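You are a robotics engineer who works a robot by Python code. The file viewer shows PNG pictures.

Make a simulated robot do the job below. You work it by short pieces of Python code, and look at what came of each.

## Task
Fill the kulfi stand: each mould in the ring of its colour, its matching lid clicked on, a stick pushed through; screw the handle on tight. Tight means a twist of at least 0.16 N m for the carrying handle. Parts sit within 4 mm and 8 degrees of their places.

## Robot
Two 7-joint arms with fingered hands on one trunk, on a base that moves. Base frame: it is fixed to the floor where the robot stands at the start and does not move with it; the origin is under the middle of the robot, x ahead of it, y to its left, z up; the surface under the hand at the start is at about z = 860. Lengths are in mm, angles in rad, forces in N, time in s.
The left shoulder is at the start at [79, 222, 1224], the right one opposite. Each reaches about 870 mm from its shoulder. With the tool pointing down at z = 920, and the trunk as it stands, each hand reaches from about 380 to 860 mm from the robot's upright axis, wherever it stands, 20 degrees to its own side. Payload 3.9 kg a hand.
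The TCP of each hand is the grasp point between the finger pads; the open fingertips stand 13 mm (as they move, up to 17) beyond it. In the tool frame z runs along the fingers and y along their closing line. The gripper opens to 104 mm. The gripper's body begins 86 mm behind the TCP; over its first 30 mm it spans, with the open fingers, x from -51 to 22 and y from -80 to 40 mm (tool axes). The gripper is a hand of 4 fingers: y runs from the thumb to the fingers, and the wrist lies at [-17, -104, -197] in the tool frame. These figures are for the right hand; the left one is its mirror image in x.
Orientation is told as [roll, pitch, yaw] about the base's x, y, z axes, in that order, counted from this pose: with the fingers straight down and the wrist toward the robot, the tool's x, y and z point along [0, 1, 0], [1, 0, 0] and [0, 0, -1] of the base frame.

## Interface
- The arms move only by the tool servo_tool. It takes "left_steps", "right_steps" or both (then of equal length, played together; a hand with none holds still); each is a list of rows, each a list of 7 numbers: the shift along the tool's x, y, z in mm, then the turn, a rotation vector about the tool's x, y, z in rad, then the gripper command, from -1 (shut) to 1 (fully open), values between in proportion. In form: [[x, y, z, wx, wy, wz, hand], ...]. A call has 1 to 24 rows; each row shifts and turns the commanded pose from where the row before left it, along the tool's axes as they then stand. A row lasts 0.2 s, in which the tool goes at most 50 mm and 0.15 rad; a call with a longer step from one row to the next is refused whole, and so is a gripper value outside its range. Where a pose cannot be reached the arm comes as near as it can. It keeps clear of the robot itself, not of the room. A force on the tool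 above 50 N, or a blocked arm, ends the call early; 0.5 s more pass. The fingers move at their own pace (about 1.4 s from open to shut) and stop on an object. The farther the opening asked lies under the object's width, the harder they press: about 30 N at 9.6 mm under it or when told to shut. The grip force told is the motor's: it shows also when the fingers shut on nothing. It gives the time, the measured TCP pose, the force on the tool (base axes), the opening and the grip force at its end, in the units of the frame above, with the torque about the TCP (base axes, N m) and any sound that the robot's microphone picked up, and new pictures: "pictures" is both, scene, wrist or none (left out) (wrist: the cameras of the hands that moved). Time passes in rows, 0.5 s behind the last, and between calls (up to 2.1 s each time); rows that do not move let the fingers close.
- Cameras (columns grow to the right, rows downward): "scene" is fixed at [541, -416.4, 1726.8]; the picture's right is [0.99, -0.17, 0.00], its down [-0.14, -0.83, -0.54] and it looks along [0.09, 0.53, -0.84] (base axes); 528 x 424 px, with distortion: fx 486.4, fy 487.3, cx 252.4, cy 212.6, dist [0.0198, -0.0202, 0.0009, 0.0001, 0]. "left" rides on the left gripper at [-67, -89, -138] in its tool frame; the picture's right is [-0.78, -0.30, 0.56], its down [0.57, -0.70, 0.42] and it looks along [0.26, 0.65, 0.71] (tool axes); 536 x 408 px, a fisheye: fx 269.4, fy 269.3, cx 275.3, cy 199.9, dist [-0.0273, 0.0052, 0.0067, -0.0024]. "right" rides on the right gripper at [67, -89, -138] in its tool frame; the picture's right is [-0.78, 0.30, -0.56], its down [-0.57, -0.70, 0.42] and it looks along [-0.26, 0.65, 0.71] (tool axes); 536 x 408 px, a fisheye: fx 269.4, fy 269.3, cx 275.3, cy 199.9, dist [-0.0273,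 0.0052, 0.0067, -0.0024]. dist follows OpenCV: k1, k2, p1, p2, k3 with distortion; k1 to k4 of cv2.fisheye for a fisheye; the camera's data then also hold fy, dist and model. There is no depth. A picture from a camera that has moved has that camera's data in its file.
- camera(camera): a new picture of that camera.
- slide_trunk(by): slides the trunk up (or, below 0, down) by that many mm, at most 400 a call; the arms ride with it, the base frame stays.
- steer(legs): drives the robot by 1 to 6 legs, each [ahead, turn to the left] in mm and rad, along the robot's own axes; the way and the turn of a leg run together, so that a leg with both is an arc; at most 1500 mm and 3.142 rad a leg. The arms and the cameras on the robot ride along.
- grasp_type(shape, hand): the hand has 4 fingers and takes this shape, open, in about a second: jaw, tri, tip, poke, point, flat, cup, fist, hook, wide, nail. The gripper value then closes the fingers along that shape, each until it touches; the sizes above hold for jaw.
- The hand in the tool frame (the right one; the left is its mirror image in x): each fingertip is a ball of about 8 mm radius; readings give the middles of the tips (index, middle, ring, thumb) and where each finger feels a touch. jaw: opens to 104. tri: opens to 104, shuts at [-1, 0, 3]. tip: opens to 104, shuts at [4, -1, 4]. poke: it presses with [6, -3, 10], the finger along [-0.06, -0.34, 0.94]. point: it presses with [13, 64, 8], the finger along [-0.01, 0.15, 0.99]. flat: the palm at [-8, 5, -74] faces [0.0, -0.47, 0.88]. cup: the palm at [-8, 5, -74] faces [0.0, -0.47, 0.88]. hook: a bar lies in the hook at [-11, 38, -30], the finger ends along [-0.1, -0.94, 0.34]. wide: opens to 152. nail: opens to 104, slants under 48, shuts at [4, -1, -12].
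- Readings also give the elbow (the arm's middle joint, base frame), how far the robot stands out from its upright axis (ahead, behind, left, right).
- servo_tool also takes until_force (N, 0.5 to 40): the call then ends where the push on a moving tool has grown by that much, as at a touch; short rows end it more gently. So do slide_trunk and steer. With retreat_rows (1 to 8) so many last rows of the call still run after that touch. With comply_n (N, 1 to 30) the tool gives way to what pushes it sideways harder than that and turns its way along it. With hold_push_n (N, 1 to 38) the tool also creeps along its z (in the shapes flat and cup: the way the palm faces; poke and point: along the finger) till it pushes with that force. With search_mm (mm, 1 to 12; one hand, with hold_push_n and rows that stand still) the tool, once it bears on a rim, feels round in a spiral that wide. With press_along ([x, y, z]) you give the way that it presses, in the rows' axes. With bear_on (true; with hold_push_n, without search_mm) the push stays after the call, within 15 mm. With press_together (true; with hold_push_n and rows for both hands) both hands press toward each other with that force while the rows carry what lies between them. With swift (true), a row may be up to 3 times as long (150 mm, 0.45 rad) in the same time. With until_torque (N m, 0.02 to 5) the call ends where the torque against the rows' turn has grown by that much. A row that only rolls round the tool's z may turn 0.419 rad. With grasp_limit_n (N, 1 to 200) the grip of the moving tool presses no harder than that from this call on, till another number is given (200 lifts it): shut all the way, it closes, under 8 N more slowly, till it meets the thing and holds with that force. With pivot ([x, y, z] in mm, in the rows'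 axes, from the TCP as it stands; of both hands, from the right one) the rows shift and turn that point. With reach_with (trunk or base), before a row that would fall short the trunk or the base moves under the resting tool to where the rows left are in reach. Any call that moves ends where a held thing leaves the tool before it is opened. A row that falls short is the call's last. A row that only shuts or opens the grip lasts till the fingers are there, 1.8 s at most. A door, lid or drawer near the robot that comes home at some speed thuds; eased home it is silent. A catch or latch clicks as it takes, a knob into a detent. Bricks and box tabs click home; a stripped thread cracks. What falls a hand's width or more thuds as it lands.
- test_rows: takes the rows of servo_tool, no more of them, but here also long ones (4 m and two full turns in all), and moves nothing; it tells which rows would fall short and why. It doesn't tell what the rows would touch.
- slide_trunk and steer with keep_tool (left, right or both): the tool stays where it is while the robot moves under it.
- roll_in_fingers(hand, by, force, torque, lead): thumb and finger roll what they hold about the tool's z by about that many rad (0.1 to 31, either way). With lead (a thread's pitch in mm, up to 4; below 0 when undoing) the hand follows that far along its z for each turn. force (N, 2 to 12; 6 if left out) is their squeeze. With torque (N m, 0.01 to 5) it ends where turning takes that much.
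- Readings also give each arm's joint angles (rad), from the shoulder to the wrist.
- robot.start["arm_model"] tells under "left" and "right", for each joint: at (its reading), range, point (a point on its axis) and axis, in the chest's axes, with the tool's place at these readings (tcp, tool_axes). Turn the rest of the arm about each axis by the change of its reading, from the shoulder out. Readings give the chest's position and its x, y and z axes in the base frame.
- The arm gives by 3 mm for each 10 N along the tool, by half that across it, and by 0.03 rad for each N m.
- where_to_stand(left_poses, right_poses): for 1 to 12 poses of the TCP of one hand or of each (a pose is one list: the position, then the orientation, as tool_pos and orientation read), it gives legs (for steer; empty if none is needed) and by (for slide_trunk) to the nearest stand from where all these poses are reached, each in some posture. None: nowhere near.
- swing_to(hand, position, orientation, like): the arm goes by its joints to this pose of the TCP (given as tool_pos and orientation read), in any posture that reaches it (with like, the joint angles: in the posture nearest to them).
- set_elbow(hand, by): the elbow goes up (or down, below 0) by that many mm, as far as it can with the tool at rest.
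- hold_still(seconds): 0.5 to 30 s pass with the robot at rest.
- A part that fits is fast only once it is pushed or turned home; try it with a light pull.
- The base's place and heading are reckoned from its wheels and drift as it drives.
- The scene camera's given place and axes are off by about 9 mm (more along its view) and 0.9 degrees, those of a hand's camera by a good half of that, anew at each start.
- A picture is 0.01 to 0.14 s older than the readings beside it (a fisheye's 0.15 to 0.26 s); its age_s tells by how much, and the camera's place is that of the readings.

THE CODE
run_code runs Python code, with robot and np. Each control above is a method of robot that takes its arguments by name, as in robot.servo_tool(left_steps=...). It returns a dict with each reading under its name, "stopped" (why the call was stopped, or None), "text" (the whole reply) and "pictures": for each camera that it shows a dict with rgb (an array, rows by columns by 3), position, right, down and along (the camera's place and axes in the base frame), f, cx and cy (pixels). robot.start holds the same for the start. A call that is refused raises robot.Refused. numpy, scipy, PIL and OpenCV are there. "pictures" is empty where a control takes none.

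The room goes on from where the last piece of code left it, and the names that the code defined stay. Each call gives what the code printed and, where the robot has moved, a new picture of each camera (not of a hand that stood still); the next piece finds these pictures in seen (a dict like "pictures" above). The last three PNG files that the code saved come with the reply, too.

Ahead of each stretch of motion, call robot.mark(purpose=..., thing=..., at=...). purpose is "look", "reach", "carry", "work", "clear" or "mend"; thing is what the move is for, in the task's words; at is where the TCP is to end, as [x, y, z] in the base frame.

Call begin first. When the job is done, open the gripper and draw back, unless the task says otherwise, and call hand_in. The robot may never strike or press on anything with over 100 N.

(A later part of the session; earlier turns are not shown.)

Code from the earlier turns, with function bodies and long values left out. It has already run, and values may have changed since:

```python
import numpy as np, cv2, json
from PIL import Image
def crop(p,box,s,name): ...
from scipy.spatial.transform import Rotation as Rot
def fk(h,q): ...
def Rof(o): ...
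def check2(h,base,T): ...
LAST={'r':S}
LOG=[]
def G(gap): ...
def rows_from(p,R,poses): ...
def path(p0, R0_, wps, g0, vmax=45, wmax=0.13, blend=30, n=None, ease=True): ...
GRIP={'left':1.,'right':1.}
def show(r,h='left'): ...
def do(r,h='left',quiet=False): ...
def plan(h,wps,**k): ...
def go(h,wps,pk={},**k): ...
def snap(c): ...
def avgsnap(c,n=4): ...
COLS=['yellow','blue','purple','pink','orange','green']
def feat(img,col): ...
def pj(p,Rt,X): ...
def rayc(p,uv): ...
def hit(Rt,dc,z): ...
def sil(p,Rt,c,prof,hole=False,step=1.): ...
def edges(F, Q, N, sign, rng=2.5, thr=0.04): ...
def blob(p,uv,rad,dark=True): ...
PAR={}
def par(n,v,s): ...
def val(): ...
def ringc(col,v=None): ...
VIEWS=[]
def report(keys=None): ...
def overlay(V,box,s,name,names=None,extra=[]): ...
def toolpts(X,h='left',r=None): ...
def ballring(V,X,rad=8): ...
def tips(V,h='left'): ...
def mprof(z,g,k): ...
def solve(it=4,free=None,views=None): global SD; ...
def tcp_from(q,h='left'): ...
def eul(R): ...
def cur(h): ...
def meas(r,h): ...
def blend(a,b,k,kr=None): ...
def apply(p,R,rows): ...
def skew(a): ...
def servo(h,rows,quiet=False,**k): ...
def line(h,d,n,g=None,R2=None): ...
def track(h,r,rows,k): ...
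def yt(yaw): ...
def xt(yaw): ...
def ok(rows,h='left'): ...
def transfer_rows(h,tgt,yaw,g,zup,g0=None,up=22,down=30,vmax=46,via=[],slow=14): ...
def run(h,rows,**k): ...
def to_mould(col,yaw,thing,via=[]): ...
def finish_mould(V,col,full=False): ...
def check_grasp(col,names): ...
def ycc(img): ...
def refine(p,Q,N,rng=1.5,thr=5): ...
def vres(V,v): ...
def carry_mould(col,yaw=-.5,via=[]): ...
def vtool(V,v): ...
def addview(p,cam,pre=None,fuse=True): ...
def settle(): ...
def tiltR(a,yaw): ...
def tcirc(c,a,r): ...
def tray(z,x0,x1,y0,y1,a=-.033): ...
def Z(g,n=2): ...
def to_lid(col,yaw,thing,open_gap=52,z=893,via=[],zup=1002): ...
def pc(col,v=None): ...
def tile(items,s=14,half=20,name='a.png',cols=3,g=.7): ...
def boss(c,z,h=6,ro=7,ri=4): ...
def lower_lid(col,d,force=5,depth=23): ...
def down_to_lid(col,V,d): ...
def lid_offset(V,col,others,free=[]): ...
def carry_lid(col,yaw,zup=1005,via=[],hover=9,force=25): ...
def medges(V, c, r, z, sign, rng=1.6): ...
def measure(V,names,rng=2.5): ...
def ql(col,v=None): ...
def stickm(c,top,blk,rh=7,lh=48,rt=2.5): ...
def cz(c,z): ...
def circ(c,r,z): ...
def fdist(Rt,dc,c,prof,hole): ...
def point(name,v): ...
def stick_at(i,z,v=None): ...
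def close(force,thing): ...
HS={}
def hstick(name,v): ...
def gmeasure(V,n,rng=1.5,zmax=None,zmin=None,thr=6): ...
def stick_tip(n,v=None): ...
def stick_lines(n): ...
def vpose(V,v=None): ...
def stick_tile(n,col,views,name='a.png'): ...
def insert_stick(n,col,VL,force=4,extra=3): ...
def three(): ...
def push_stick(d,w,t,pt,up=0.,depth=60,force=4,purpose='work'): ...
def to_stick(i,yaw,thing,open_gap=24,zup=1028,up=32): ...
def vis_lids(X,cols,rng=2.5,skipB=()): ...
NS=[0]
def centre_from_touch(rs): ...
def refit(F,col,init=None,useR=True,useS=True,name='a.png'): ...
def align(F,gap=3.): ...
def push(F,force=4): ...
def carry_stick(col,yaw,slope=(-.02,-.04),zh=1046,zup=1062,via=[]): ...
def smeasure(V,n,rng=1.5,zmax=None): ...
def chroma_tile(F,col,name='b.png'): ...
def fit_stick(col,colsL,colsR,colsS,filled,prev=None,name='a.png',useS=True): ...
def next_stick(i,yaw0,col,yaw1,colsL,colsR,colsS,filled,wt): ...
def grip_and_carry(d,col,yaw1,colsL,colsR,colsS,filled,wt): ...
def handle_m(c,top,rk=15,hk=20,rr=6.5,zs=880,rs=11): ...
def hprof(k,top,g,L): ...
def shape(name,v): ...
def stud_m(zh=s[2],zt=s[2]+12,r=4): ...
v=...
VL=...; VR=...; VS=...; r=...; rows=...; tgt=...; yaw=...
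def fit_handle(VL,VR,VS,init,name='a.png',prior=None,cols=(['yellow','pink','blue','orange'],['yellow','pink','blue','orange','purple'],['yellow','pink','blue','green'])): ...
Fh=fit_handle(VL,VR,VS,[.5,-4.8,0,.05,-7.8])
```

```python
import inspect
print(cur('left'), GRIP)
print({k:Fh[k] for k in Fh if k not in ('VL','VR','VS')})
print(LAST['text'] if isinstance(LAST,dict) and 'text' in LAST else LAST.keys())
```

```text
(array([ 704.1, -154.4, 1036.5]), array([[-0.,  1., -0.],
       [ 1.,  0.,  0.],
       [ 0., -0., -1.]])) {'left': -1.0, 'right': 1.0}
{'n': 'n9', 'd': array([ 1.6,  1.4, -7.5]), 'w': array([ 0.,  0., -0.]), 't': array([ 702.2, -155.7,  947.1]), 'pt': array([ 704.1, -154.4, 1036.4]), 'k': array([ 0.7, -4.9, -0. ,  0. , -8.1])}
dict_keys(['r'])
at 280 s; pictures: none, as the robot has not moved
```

```python
print(LAST['r']['text'])
VL,VR,VS=three()
F=fit_handle(VL,VR,VS,Fh['k'],'a.png'); del VIEWS[-3:]
Image.fromarray(np.clip(VL['p']['rgb'],0,255).astype(np.uint8)).resize((1072,816),Image.BICUBIC).save('b.png')
Image.fromarray(np.clip(VS['p']['rgb'],0,255).astype(np.uint8)).resize((1056,848),Image.BICUBIC).save('c.png')
print(F['w'].tolist())
```

```text
t: 279.7
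left_tool_pos: [703.0, -155.1, 1034.4]
left_orientation: [-0.001, 0.001, 0.004]
left_ft_force: [-0.3, 0.6, -1.3]
left_mean force: [0.12, 0.46, -1.35]
left_ft_torque: [0.0, -0.06, 0.02]
left_finger_gap: 19.8
left_grasp_force: 17.9
left_shape: tri
left_fingertips: [[-8.4, 13.9, 3.9], [10.3, 14.3, 3.7], [29.3, -4.5, -64.3], [-0.5, -25.8, 3.1]]
left_touch: [[-6.1, 8.9, 3.8], [9.4, 8.8, 3.8], -, [-1.0, -19.9, 3.1]]
left_joint angles: [1.262, 0.393, -1.089, 1.492, 0.654, -1.573, 1.379]
left_elbow: [466.2, 182.1, 1165.6]
right_tool_pos: [582.8, -327.8, 1131.9]
right_orientation: [0.001, 0.002, -0.145]
right_ft_force: [-0.4, 1.1, 0.3]
right_mean force: [0.04, 0.22, -0.19]
right_ft_torque: [-0.03, 0.01, 0.01]
right_finger_gap: 103.6
right_grasp_force: 0.1
right_shape: jaw
right_fingertips: [[12.7, 58.8, 2.8], [-11.2, 60.2, 4.6], [-35.3, 59.7, -0.4], [0.5, -59.8, 2.1]]
right_joint angles: [0.981, 1.506, -0.635, 1.885, -1.782, 1.293, -2.487]
right_elbow: [196.5, -517.6, 1266.6]
left joints allow a turn about the tool's z of: [2.094, -1.047]
trunk travel left (down, up): [-675.0, 265.0]
robot x, y, heading: [69.0, -7.2, -0.146]
stands out: [703.0, 241.0, 307.0, 553.0]
chest position: [69.0, -5.8, 1222.1]
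chest axes: [[0.9895, -0.1445, -0.0003], [0.1445, 0.9895, 0.0], [0.0003, 0.0, 1.0]]
[0.641, -5.084, -0.022, 0.033, -8.382] foot [ 702.1 -155.8  947.3] to stud top [ 1.7  1.5 -7.7] w [0.023, 0.035, -0.0] tcp [ 704.1 -154.4 1036.3]
[0.022854141827581848, 0.03545990212510116, -0.0]
at 280 s; pictures: a.png, b.png, c.png
```

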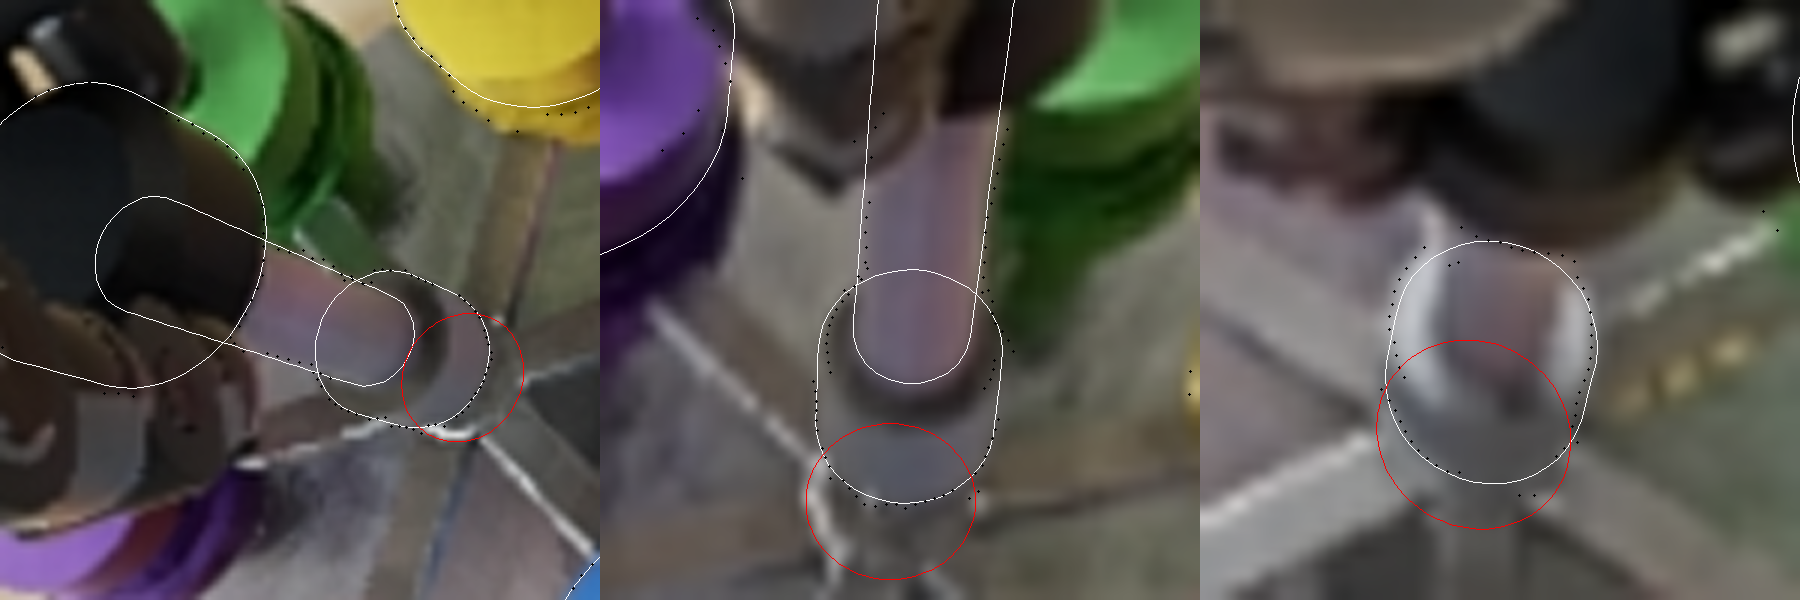

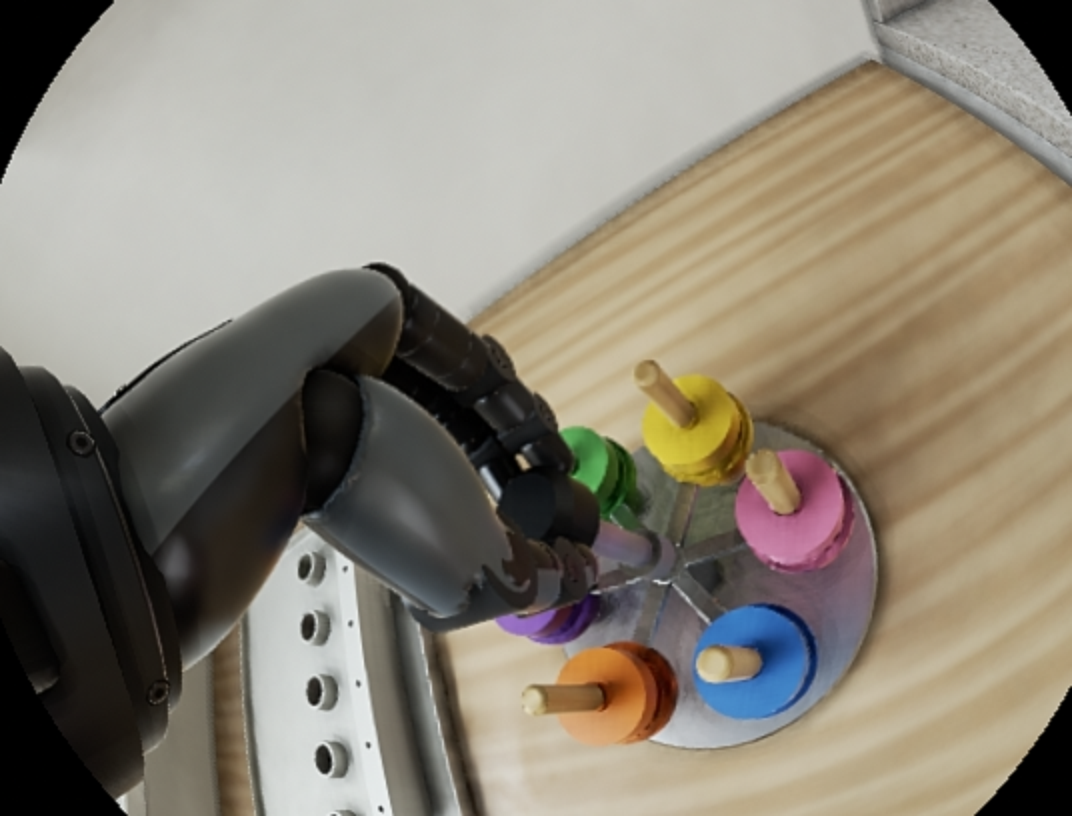

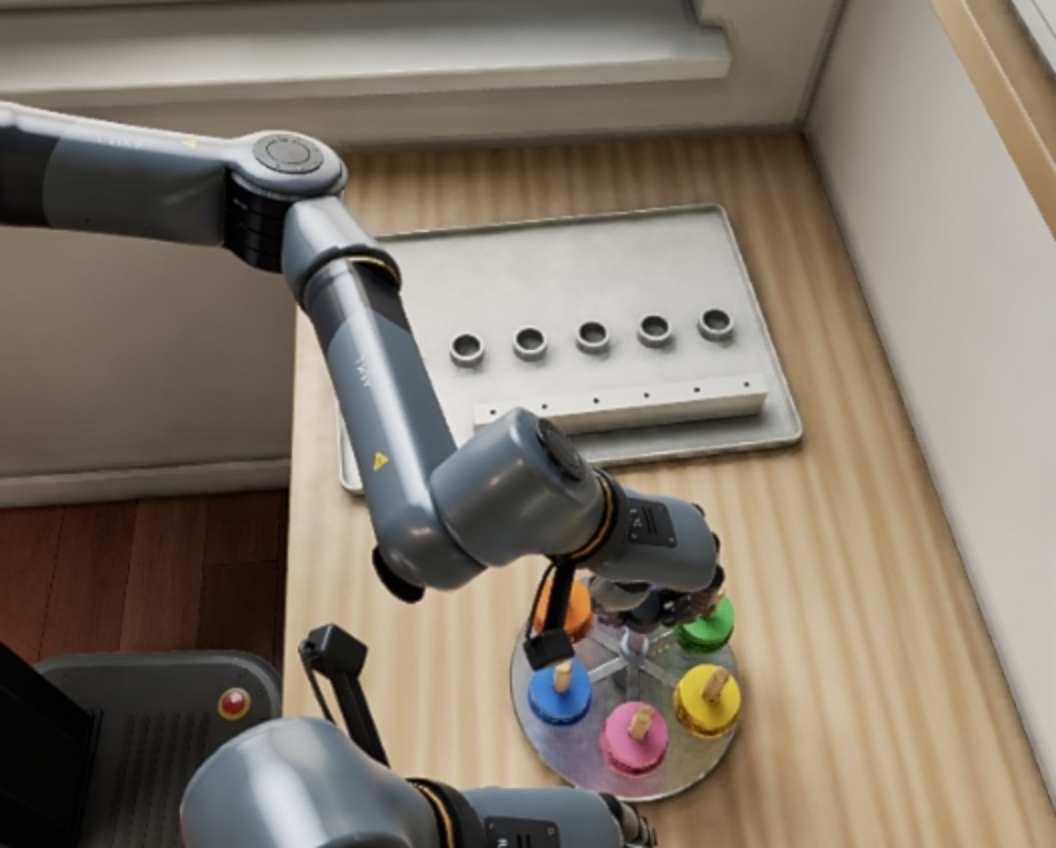

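```python
def align_h(F,gap=3.):
    p,R=cur('left'); d=F['d'].copy(); d[2]=min(0,d[2]+gap); arm=F['pt']-F['t']; ps=[]
    for f in (.55,1,1,1):
        Q=Rot.from_rotvec(F['w']*f).as_matrix(); ps.append((p+(Q@arm-arm)+d*f,Q@R,-1))
    robot.mark(purpose='carry',thing='handle',at=list(ps[-1][0]))
    return servo('left',rows_from(p,R,ps),quiet=True)
Fa=dict(F); Fa['w']=(F['w']+Fh['w'])/2; Fa['d']=(F['d']+Fh['d'])/2
r=align_h(Fa,2.5); print(r['left_ft_force'],r['stopped'],cur('left')[0],eul(cur('left')[1]).tolist())
VL,VR,VS=three()
F2=fit_handle(VL,VR,VS,F['k'],'a.png'); del VIEWS[-3:]
```

```text
[0.4, 0.0, -1.0] None [ 708.9 -155.  1031.5] [0.0229546948078561, 0.034673123137498374, 0.000888280799549104]
[0.635, -5.256, -0.024, 0.037, -8.41] foot [ 703.7 -154.1  943. ] to stud top [ 0.1 -0.2 -3.4] w [0.002, 0.002, -0.0] tcp [ 708.9 -154.6 1031.8]
at 281 s; pictures: scene, left, a.png
```

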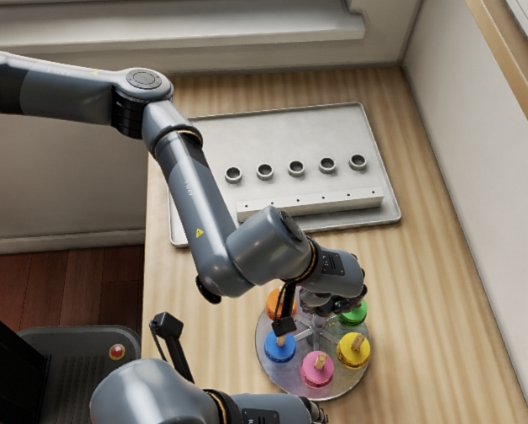

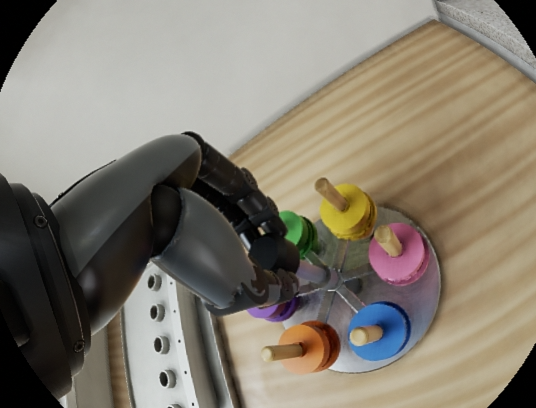

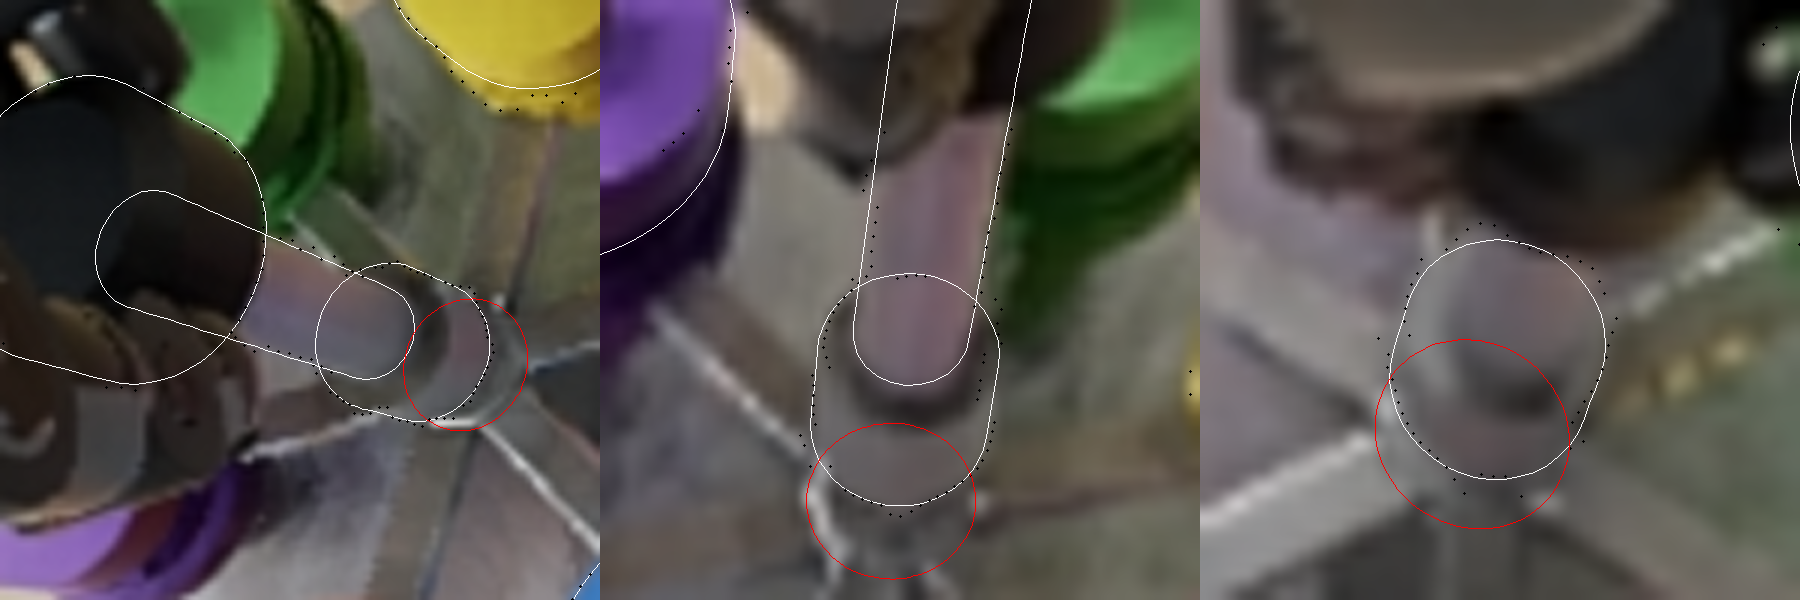

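```python
p,R=cur('left'); Z0=p[2]; FOOT0=F2['t'][2]
robot.mark(purpose='carry',thing='handle',at=list(p+[0,0,-12]))
rows=line('left',[0.1,-0.2,-17],12,-1)
r=servo('left',rows,until_force=3.5)
r=settle(); print(r['left_mean force'] if 'left_mean force' in r else r['text'])
print('dz',cur('left')[0][2]-Z0)
VL,VR,VS=three()
F3=fit_handle(VL,VR,VS,F2['k'],'a.png'); del VIEWS[-3:]
```

```text
{'t': 283.5, 'stopped': "stopped in row 11 (left hand): the force on the tool changed by as much as was asked; the commanded pose now lies on the row's line, as far along as the tool got", 'tool_pos': [709.3, -156.0, 1019.8], 'orientation': [0.022, 0.036, 0.005], 'ft_force': [-0.1, 0.7, -2.0], 'ft_torque': [-0.03, 0.0, 0.02], 'finger_gap': 19.8, 'grasp_force': 17.7, 'fingertips': [[-8.4, 13.9, 3.9], [10.3, 14.3, 3.7], [29.3, -4.5, -64.3], [-0.1, -26.1, 3.6]], 'joint angles': [1.264, 0.363, -1.096, 1.421, 0.675, -1.557, 1.349]}
   > left_touch: [[-6.4, 9.1, 3.8], [8.7, 8.8, 3.6], -, [-0.2, -20.0, 3.1]]
   > left joints allow a turn about the tool's z of: [1.92, -1.047]
   > stopped in row 11 (left hand): the force on the tool changed by as much as was asked; the commanded pose now lies on the row's line, as far along as the tool got
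   meas-pred [ 0.8 -1.3  6.9] [-0.0014, 0.0005, 0.0042] cmd [ 709.3 -155.7 1021.4] [0.0228, 0.0347, 0.0013]
[0.21, -0.19, -0.93]
dz -10.063669025523609
[0.322, -5.064, -0.015, 0.033, -8.533] foot [ 704.4 -154.1  933. ] to stud top [-0.7 -0.2  6.6] w [-0.007, -0.001, 0.0] tcp [ 709.7 -155.1 1021.7]
at 284 s; pictures: scene, left, a.png
```

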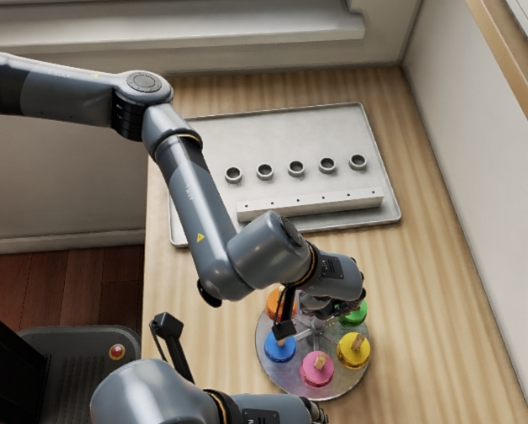

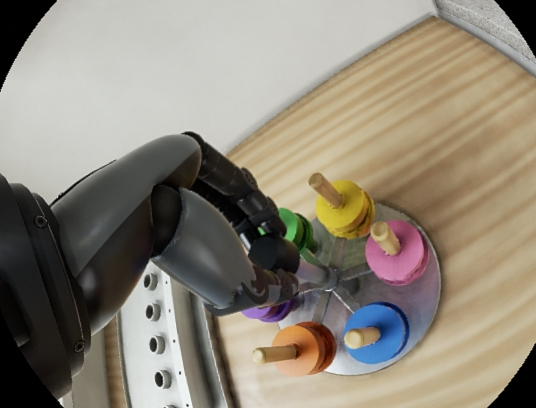

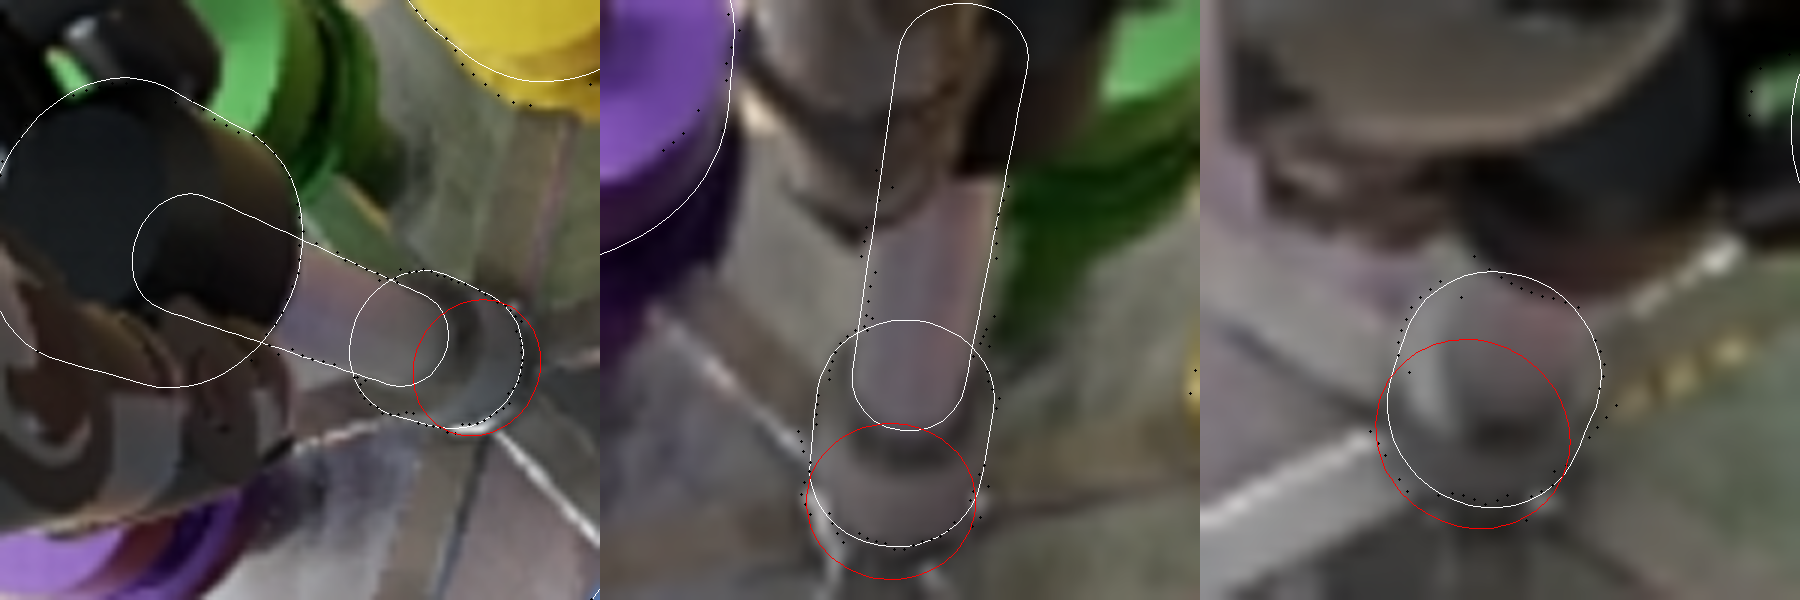

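```python
S=val()['stand']; AX=np.array([S[0],S[1],0.]); print(S)
def turn_poses(p,R,angs,g=-1,dz=0,ax=None):
    ax=AX if ax is None else ax; out=[]
    for a in angs:
        Q=Rot.from_rotvec([0,0,-a]).as_matrix(); out.append((ax+Q@(p-ax)+[0,0,dz*a/angs[-1]],Q@R,g))
    return out
p,R=cur('left')
for tot in (1.8,2.2,2.6,3.0,3.4):
    n=int(np.ceil(tot/.148)); rows=rows_from(p,R,turn_poses(p,R,np.linspace(0,tot,n+1)[1:]))
    print(tot,robot.test_rows(left_steps=rows)['text'][:700],'\n')
for tot in (-.6,-1.0,-1.3):
    n=int(np.ceil(-tot/.148)); rows=rows_from(p,R,turn_poses(p,R,np.linspace(0,tot,n+1)[1:]))
    print(tot,robot.test_rows(left_steps=rows)['text'][:700],'\n')
print(robot.start['arm_model']['left'])
```

```text
[ 703.8 -154.3  926.6    1.3   70.1]
1.8 every row is in reach
left fingertips at the last pose, as now bent (base frame): [[691.0, -171.0, 1015.0], [709.0, -175.0, 1016.0], [730.0, -164.0, 1085.0], [708.0, -133.0, 1018.0]] 

2.2 every row is in reach
left fingertips at the last pose, as now bent (base frame): [[685.0, -163.0, 1015.0], [700.0, -174.0, 1016.0], [724.0, -172.0, 1085.0], [715.0, -135.0, 1018.0]] 

2.6 left hand would fall short: row 16, 17, 18 (row 16: the arm is stretched; short by 1.0 mm and 0.087 rad; no clear posture reaches the last pose from here; it does with the base 100.0 mm ahead and 0.0 to the left; it does with the tool turned by [-0.122, -0.506, 0.0] rad about the base axes; with reach_with the robot looks for a place from which the rows are in reach)
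left fingertips at the last pose, as now bent (base frame): [[682.0, -155.0, 1015.0], [692.0, -171.0, 1016.0], [715.0, -178.0, 1085.0], [721.0, -141.0, 1018.0]] 

3.0 left hand would fall short: row 16, 17, 18, 19, 20, 21 (row 16: the arm is stretched; short by 1.0 mm and 0.07 rad; no clear posture reaches the last pose from here; it does with the base 200.0 mm ahead and 0.0 to the left; it does with the tool turned by [-0.314, -0.419, 0.0] rad about the base axes; with reach_with the robot looks for a place from which the rows are in reach)
left fingertips at the last pose, as now bent (base frame): [[683.0, -146.0, 1015.0], [686.0, -165.0, 1016.0], [704.0, -180.0, 1085.0], [724.0, -148.0, 1018.0]] 

3.4 left hand would fall short: row 16, 17, 18, 19, 20, 21, 22, 23 (row 16: the arm is stretched; short by 1.0 mm and 0.14 rad; no clear posture reaches the last pose from here; it does with the base 200.0 mm ahead and 0.0 to the left; with reach_with the robot looks for a place from which the rows are in reach)
left fingertips at the last pose, as now bent (base frame): [[688.0, -139.0, 1015.0], [683.0, -157.0, 1016.0], [694.0, -178.0, 1085.0], [725.0, -156.0, 1018.0]] 

-0.6 every row is in reach
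left fingertips at the last pose, as now bent (base frame): [[725.0, -150.0, 1015.0], [715.0, -134.0, 1016.0], [692.0, -128.0, 1085.0], [688.0, -166.0, 1018.0]] 

-1.0 every row is in reach
left fingertips at the last pose, as now bent (base frame): [[722.0, -142.0, 1015.0], [706.0, -132.0, 1016.0], [683.0, -135.0, 1085.0], [694.0, -171.0, 1018.0]] 

-1.3 every row is in reach
left fingertips at the last pose, as now bent (base frame): [[718.0, -137.0, 1015.0], [700.0, -132.0, 1016.0], [679.0, -143.0, 1085.0], [700.0, -173.0, 1018.0]] 

{'at': [0.43459, 1.00967, 0.08709, 2.25043, 0.98786, -1.80746, 0.63792], 'range': [[-1.15192, 2.96706], [-0.40143, 2.56563], [-2.56563, 2.56563], [0.03491, 2.51327], [-2.86234, 2.86234], [-2.00713, 2.00713], [-3.00197, 3.00197]], 'point': [[69.8, 153.5, 0.1], [78.4, 222.5, 1.9], [106.1, 294.1, -38.4], [197.0, 459.0, -118.5], [273.6, 413.7, -48.8], [414.9, 329.1, 125.5], [448.0, 329.2, 81.6]], 'axis': [[0.0001, -0.9553, -0.2955], [0.907, -0.1244, 0.4023], [-0.3194, -0.8258, 0.4647], [0.3523, -0.5587, -0.7508], [-0.4835, 0.5782, -0.6572], [-0.4751, -0.8039, -0.3579], [-0.6014, -0.0003, 0.799]], 'slides': [False, False, False, False, False, False, False], 'tcp': [519.3, 312.4, -71.1], 'tool_axes': [[-0.0009, 1.0, -0.0003], [1.0, 0.0009, -0.0005], [-0.0005, -0.0003, -1.0]]}
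at 284 s; pictures: scene
```

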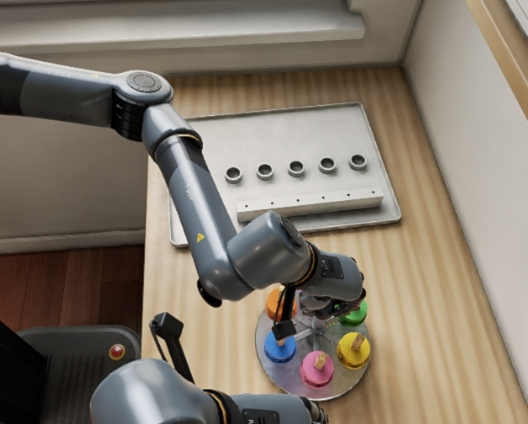

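```python
p,R=cur('left'); tot=1.9
w=np.r_[.5,np.ones(12),.5]; angs=np.cumsum(w)/w.sum()*tot
ps=turn_poses(p,R,angs); rows=rows_from(p,R,ps)+Z(-1,2)
robot.mark(purpose='work',thing='handle',at=list(ps[-1][0]+[0,0,-2]))
if ok(rows):
    r=servo('left',rows,hold_push_n=4,until_torque=.15)
    print(r['text'][:420])
```

```text
{'t': 287.5, 'stopped': None, 'tool_pos': [700.5, -157.9, 1020.8], 'orientation': [0.022, 0.036, -1.904], 'ft_force': [2.6, 3.2, 2.3], 'ft_torque': [0.01, 0.02, 0.05], 'finger_gap': 19.9, 'grasp_force': 18.1, 'fingertips': [[-8.3, 13.3, 2.7], [10.4, 13.6, 3.8], [29.3, -4.5, -64.3], [0.4, -27.0, 2.9]], 'joint angles': [1.353, 0.323, -0.85, 0.955, 1.651, -1.405, -0.972]}
   > left_mean force: [2.25, 2.65, 2.53]
   > left_touch: [[-5.7, 7.7, 3.8], [9.1, 9.1, 4.8], -, [0.4, -21.1, 3.6]]
   > right_mean force: [0.07, 0.05, 0.21]
   > left joints allow a turn about the tool's z of: [0.175, -2.967]
   meas-pred [-0.5  0.3 -1.4] [0.0004, -0.0004, -0.0045] cmd [ 700.6 -159.  1019.9] [0.0228, 0.0347, -1.8988]
t: 287.5
left_tool_pos: [700.5, -157.9, 1020.8]
left_orientation: [0.022, 0.036, -1.904]
left_ft_force: [2.6, 3.2, 2.3]
left_mean force: [2.25, 2.65, 2.53]
left_ft_torque: [0.01, 0.02, 0.05]
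left_finger_gap: 19.9
left_grasp_force: 18.1
left_shape: tri
left_fingertips: [[-8.3, 13.3, 2.7], [10.4, 13.6, 3.8], [29.3, -4.5, -64.3], [0.4, -27.0, 2.9]]
left_touch: [[-5.7, 7.7, 3.8], [9.1, 9.1, 4.8], -, [0.4, -21.1, 3.6]]
le
at 288 s; pictures: scene, left
```

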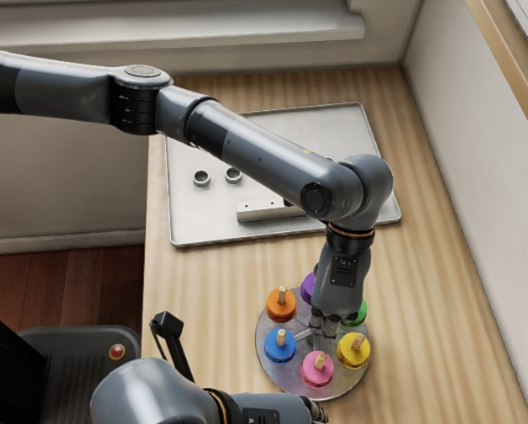

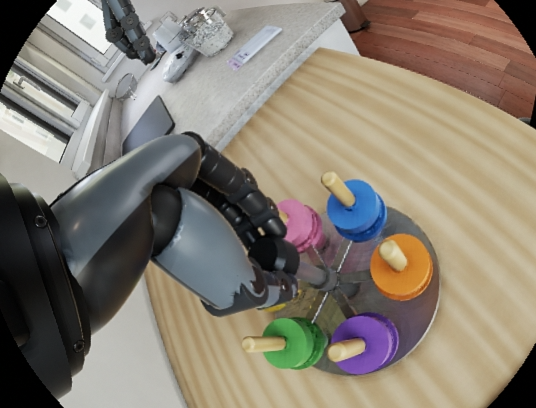

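```python
VL,VR,VS=three()
F4=fit_handle(VL,VR,VS,F3['k'],'a.png',cols=(['green','purple','blue','orange'],['pink','blue','orange','purple'],['yellow','pink','blue','orange'])); del VIEWS[-3:]
crop(VR['p'],(0,0,536,408),2,'b.png')
s=val()['stand']; u=pj(VR['p'],vpose(VR),np.r_[s[:2],s[2]+30])[0]; print(u)
x0,y0=int(u[0])-70,int(u[1])-70
overlay(VR,(x0,y0,x0+140,y0+140),7,'c.png')
```

```text
[1.343, -6.153, -0.031, 0.032, -8.871] foot [ 703.3 -155.1  932.1] to stud top [0.4 0.8 7.5] w [-0.004, -0.007, 0.0] tcp [ 700.5 -160.9 1020.4]
[109.7 151.5]
at 288 s; pictures: a.png, b.png, c.png
```

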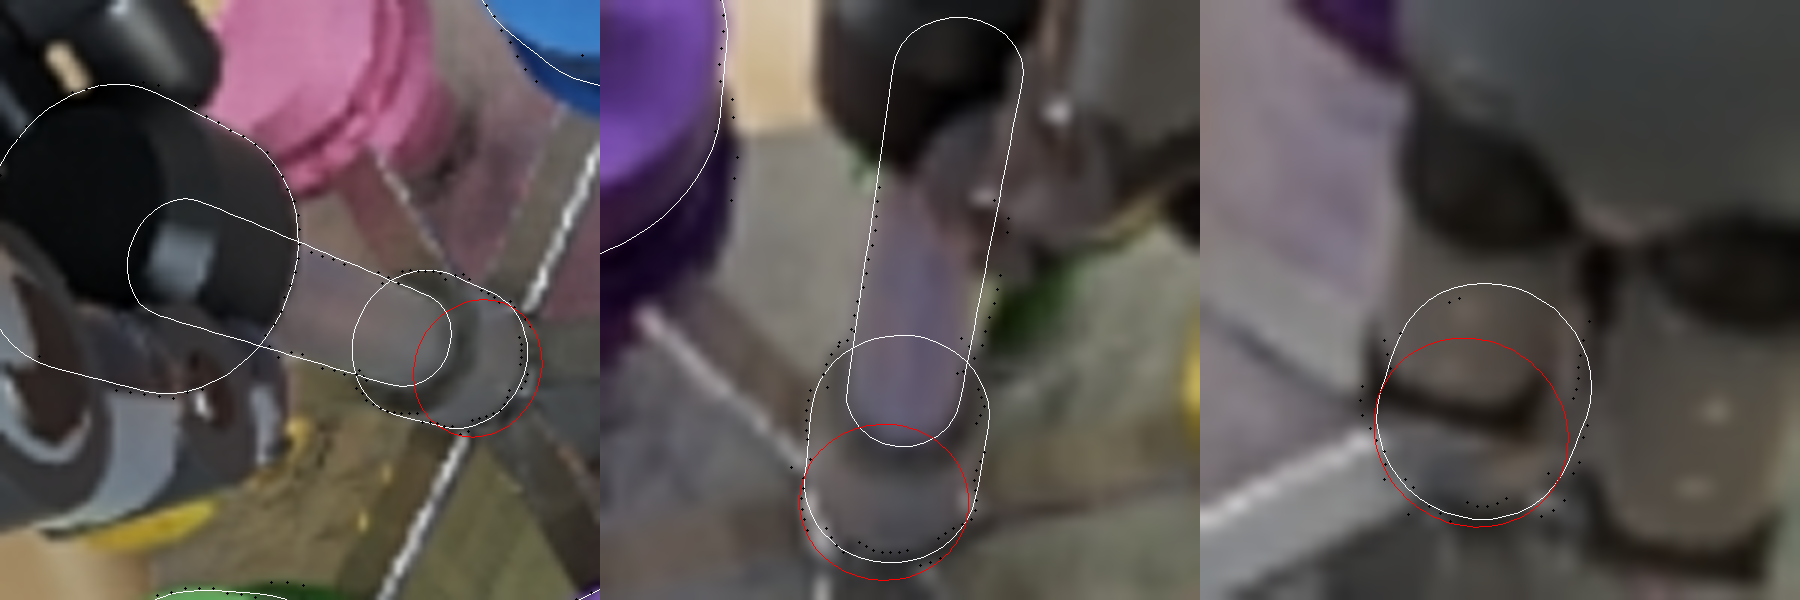

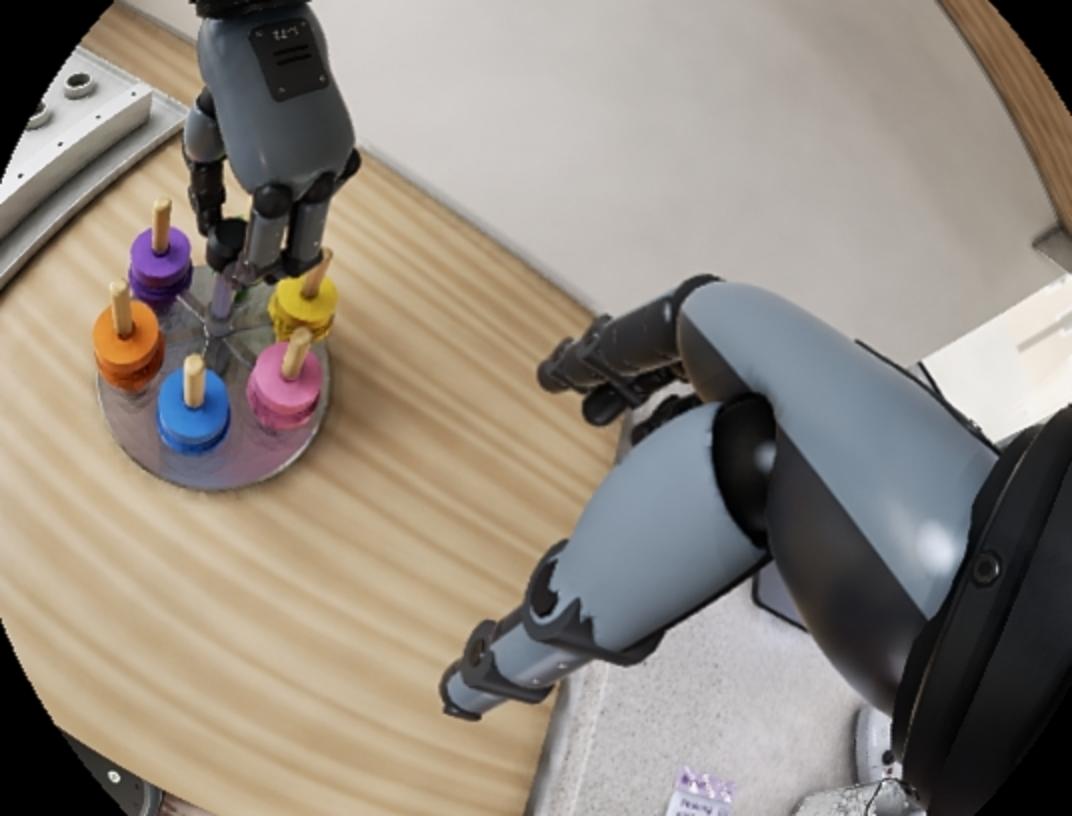

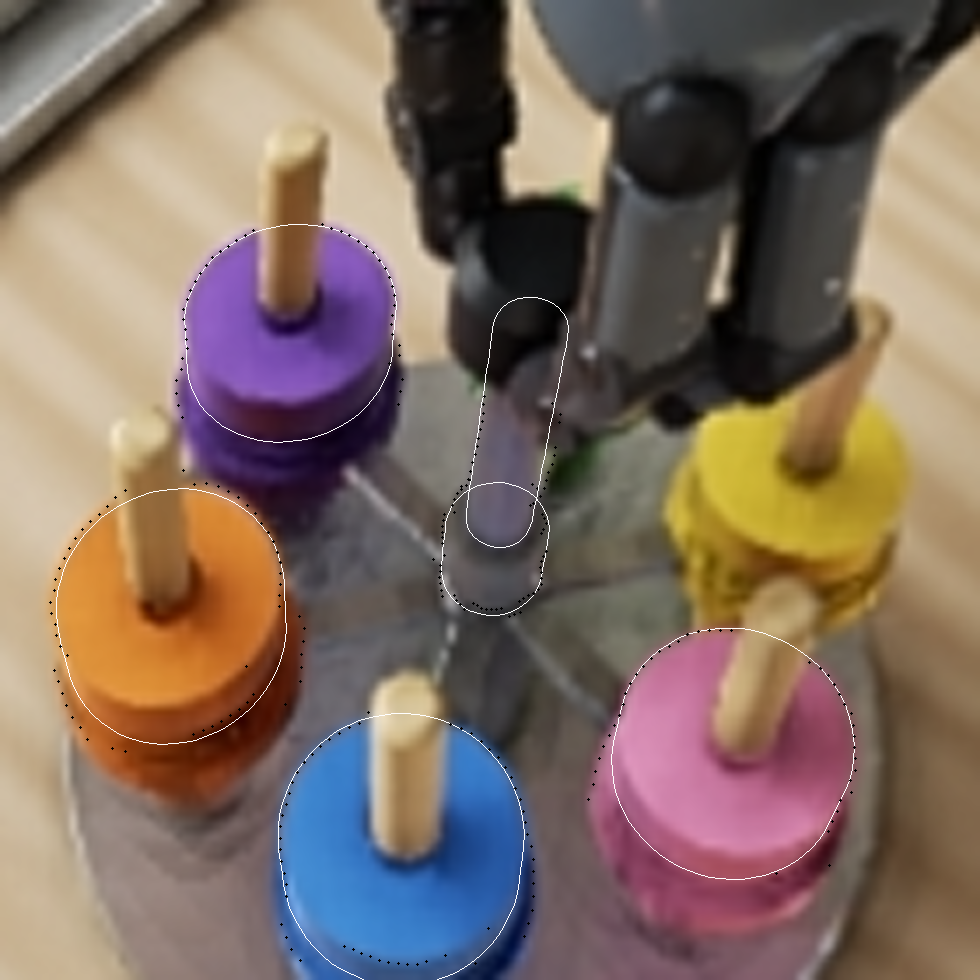

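```python
for r in LOG[-16:]:
    print(r.get('t'),r.get('left_tool_pos'),r.get('left_orientation'),r.get('left_ft_force'),r.get('left_finger_gap'),r.get('left_grasp_force'),[r['left_fingertips'][i] for i in (0,1,3)])
print()
seen_=set()
for r in LOG:
    if r.get('left_shape')=='tri':
        key=(round(r['left_finger_gap']/3),r['left_grasp_force']>3)
        if key not in seen_:
            seen_.add(key); print(r['t'],r['left_finger_gap'],r['left_grasp_force'],[r['left_fingertips'][i] for i in (0,1,3)])
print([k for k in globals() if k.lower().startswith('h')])
```

```text
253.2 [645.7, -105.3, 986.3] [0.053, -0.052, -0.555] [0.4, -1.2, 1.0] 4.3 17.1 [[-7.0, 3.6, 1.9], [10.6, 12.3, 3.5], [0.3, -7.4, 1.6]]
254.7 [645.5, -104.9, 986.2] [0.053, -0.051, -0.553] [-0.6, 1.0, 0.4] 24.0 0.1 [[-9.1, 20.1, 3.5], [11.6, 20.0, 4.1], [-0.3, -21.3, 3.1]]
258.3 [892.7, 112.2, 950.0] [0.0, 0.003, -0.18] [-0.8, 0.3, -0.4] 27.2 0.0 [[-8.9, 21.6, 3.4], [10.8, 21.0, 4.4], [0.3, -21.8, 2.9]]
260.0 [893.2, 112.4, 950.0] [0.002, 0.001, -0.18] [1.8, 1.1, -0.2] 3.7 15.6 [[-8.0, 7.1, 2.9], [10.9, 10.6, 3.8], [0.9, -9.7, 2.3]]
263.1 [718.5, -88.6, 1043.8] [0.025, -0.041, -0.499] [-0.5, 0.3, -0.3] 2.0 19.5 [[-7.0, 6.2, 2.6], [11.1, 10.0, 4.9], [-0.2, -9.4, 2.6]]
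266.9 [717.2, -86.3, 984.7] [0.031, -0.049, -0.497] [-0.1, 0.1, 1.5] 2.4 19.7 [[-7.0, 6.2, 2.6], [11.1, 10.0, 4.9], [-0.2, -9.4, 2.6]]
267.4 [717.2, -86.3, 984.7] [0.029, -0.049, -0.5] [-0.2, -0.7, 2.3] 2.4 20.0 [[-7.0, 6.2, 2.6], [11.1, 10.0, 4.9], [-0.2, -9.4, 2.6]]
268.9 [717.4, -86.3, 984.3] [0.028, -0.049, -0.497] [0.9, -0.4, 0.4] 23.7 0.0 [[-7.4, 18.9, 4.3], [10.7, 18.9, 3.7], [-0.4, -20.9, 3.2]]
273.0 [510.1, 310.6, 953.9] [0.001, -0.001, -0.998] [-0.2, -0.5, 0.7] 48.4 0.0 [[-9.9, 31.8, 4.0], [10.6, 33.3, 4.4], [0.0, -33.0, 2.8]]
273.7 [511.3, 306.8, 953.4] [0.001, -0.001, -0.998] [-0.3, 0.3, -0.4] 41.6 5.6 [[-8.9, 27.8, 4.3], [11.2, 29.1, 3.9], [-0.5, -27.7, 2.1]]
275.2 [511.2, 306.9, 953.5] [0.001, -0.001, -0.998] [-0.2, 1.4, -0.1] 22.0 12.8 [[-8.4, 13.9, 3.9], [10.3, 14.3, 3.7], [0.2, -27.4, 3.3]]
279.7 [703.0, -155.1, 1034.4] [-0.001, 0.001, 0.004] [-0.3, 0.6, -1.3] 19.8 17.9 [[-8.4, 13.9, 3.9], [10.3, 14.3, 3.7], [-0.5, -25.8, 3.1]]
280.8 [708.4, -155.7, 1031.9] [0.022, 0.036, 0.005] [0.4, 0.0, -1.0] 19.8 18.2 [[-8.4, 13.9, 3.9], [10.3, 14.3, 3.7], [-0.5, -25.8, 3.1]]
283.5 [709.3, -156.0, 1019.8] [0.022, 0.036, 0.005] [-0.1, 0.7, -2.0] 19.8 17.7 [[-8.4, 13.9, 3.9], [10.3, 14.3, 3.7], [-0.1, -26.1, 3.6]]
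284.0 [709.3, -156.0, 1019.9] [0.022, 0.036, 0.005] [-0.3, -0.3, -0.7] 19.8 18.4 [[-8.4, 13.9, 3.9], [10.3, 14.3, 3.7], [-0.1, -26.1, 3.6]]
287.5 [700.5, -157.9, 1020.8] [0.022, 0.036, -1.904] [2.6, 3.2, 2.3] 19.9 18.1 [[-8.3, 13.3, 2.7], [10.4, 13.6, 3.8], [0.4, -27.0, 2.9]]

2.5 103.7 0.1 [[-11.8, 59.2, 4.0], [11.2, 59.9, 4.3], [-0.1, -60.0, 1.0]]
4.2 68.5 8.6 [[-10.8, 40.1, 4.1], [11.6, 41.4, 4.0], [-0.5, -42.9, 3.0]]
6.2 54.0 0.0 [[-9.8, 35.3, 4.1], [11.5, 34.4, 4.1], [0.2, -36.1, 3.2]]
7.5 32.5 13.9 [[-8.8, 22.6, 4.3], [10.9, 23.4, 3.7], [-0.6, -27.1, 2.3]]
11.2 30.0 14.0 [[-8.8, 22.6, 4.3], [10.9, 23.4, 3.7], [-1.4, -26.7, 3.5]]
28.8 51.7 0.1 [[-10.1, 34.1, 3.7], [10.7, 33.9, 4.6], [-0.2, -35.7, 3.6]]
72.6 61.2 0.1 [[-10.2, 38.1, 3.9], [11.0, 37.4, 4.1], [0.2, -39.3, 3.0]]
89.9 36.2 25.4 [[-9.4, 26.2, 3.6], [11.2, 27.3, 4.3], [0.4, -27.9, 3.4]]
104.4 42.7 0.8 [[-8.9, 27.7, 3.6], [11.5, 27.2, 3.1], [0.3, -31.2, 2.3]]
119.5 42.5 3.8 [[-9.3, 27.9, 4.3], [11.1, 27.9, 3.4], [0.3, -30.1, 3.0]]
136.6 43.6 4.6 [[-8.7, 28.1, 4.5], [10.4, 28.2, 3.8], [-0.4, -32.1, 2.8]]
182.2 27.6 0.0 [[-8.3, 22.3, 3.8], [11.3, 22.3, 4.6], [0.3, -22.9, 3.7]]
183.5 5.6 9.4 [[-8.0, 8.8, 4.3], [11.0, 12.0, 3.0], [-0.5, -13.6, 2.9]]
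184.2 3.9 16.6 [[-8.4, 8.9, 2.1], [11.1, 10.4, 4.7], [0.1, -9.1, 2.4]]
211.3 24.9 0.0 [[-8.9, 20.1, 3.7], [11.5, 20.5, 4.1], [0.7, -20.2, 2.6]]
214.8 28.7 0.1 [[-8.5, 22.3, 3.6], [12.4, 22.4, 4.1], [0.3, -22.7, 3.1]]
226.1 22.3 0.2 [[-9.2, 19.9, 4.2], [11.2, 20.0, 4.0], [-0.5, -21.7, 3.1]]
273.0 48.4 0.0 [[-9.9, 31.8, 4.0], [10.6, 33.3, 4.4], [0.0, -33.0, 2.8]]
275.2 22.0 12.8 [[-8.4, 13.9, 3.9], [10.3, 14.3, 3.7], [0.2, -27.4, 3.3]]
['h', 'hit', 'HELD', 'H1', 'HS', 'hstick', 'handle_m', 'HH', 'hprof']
at 288 s; pictures: none, as the robot has not moved
```

```python
def ease(n,a=.45,b=.4):
    w=np.ones(n); w[0]=a; w[-1]=b
    if n>=6: w[1]=.85; w[-2]=.8
    return np.cumsum(w)/w.sum()
def windback(yaw,z,gap=50,force=10):
    p,R=cur('left'); y0=eul(R)[2]; tgt=np.r_[AX[:2],z]; g=G(gap)
    rows=[[0,0,0,0,0,0,g]]; ps=[]
    e0=eul(R); tilt=np.hypot(e0[0],e0[1])>.012
    if tilt:   # level the hand in the first, short rows
        ps+=[((p+tgt)/2,Rof([e0[0]/2,e0[1]/2,y0+.08]),g),(tgt,Rof([0,0,y0+.22]),g)]; y0+=.22
        rows+=rows_from(p,R,ps); p=tgt
    tot=yaw-y0; n=int(np.ceil(abs(tot)/.36+1.3)); fr=np.diff(np.r_[0,ease(n,.7 if tilt else .45)])
    R1=ps[-1][1] if ps else R
    for f in fr:
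        d=R1.T@((tgt-p)*f); rows.append([*map(float,d),0,0,float(-tot*f),g]); R1=R1@Rot.from_rotvec([0,0,-tot*f]).as_matrix()
    rows+=[[0,0,0,0,0,0,-1]]
    return rows,tgt
rows,tgt=windback(.7,1021.3)
print(np.round(rows,3).tolist()); q=apply(*cur('left'),rows); print(q[0],eul(q[1]).tolist())
if ok(rows):
    robot.mark(purpose='work',thing='handle',at=list(tgt))
    r=servo('left',rows,grasp_limit_n=10)
```

```text
[[0.0, 0.0, 0.0, 0.0, 0.0, 0.0, -0.038], [0.774, -2.79, -0.566, -0.016, -0.013, -0.08, -0.038], [0.987, -2.709, -0.621, -0.017, -0.013, -0.14, -0.038], [0.0, 0.0, 0.0, 0.0, 0.0, -0.247, -0.038], [0.0, 0.0, 0.0, 0.0, 0.0, -0.3, -0.038], [0.0, 0.0, 0.0, 0.0, 0.0, -0.352, -0.038], [0.0, 0.0, 0.0, 0.0, 0.0, -0.352, -0.038], [0.0, 0.0, 0.0, 0.0, 0.0, -0.352, -0.038], [0.0, 0.0, 0.0, 0.0, 0.0, -0.352, -0.038], [0.0, 0.0, 0.0, 0.0, 0.0, -0.282, -0.038], [0.0, 0.0, 0.0, 0.0, 0.0, -0.141, -0.038], [0.0, 0.0, 0.0, 0.0, 0.0, 0.0, -1.0]]
[ 703.8 -154.3 1021.3] [0.0, 0.0, 0.7000000000000005]
{'t': 293.4, 'stopped': None, 'tool_pos': [704.4, -152.6, 1020.6], 'orientation': [-0.001, -0.002, 0.703], 'ft_force': [2.9, 2.3, 0.0], 'ft_torque': [-0.03, -0.04, 0.02], 'finger_gap': 23.1, 'grasp_force': 9.8, 'fingertips': [[-8.4, 19.8, 3.8], [10.4, 19.1, 4.5], [30.0, -6.9, -59.7], [0.7, -21.9, 3.5]], 'joint angles': [1.403, 0.171, -1.176, 1.145, 0.749, -1.869, 1.957]}
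   > left_touch: [[-7.1, 14.9, 3.5], [8.6, 12.7, 4.0], -, [1.0, -16.0, 2.6]]
   > left joints allow a turn about the tool's z of: [2.793, -0.524]
   meas-pred [0.1 1.2 0.3] [0.0004, -0.0025, 0.0024] cmd [ 703.8 -154.1 1021.5] [-0.0, -0.0001, 0.7001]
at 293 s; pictures: scene, left
```

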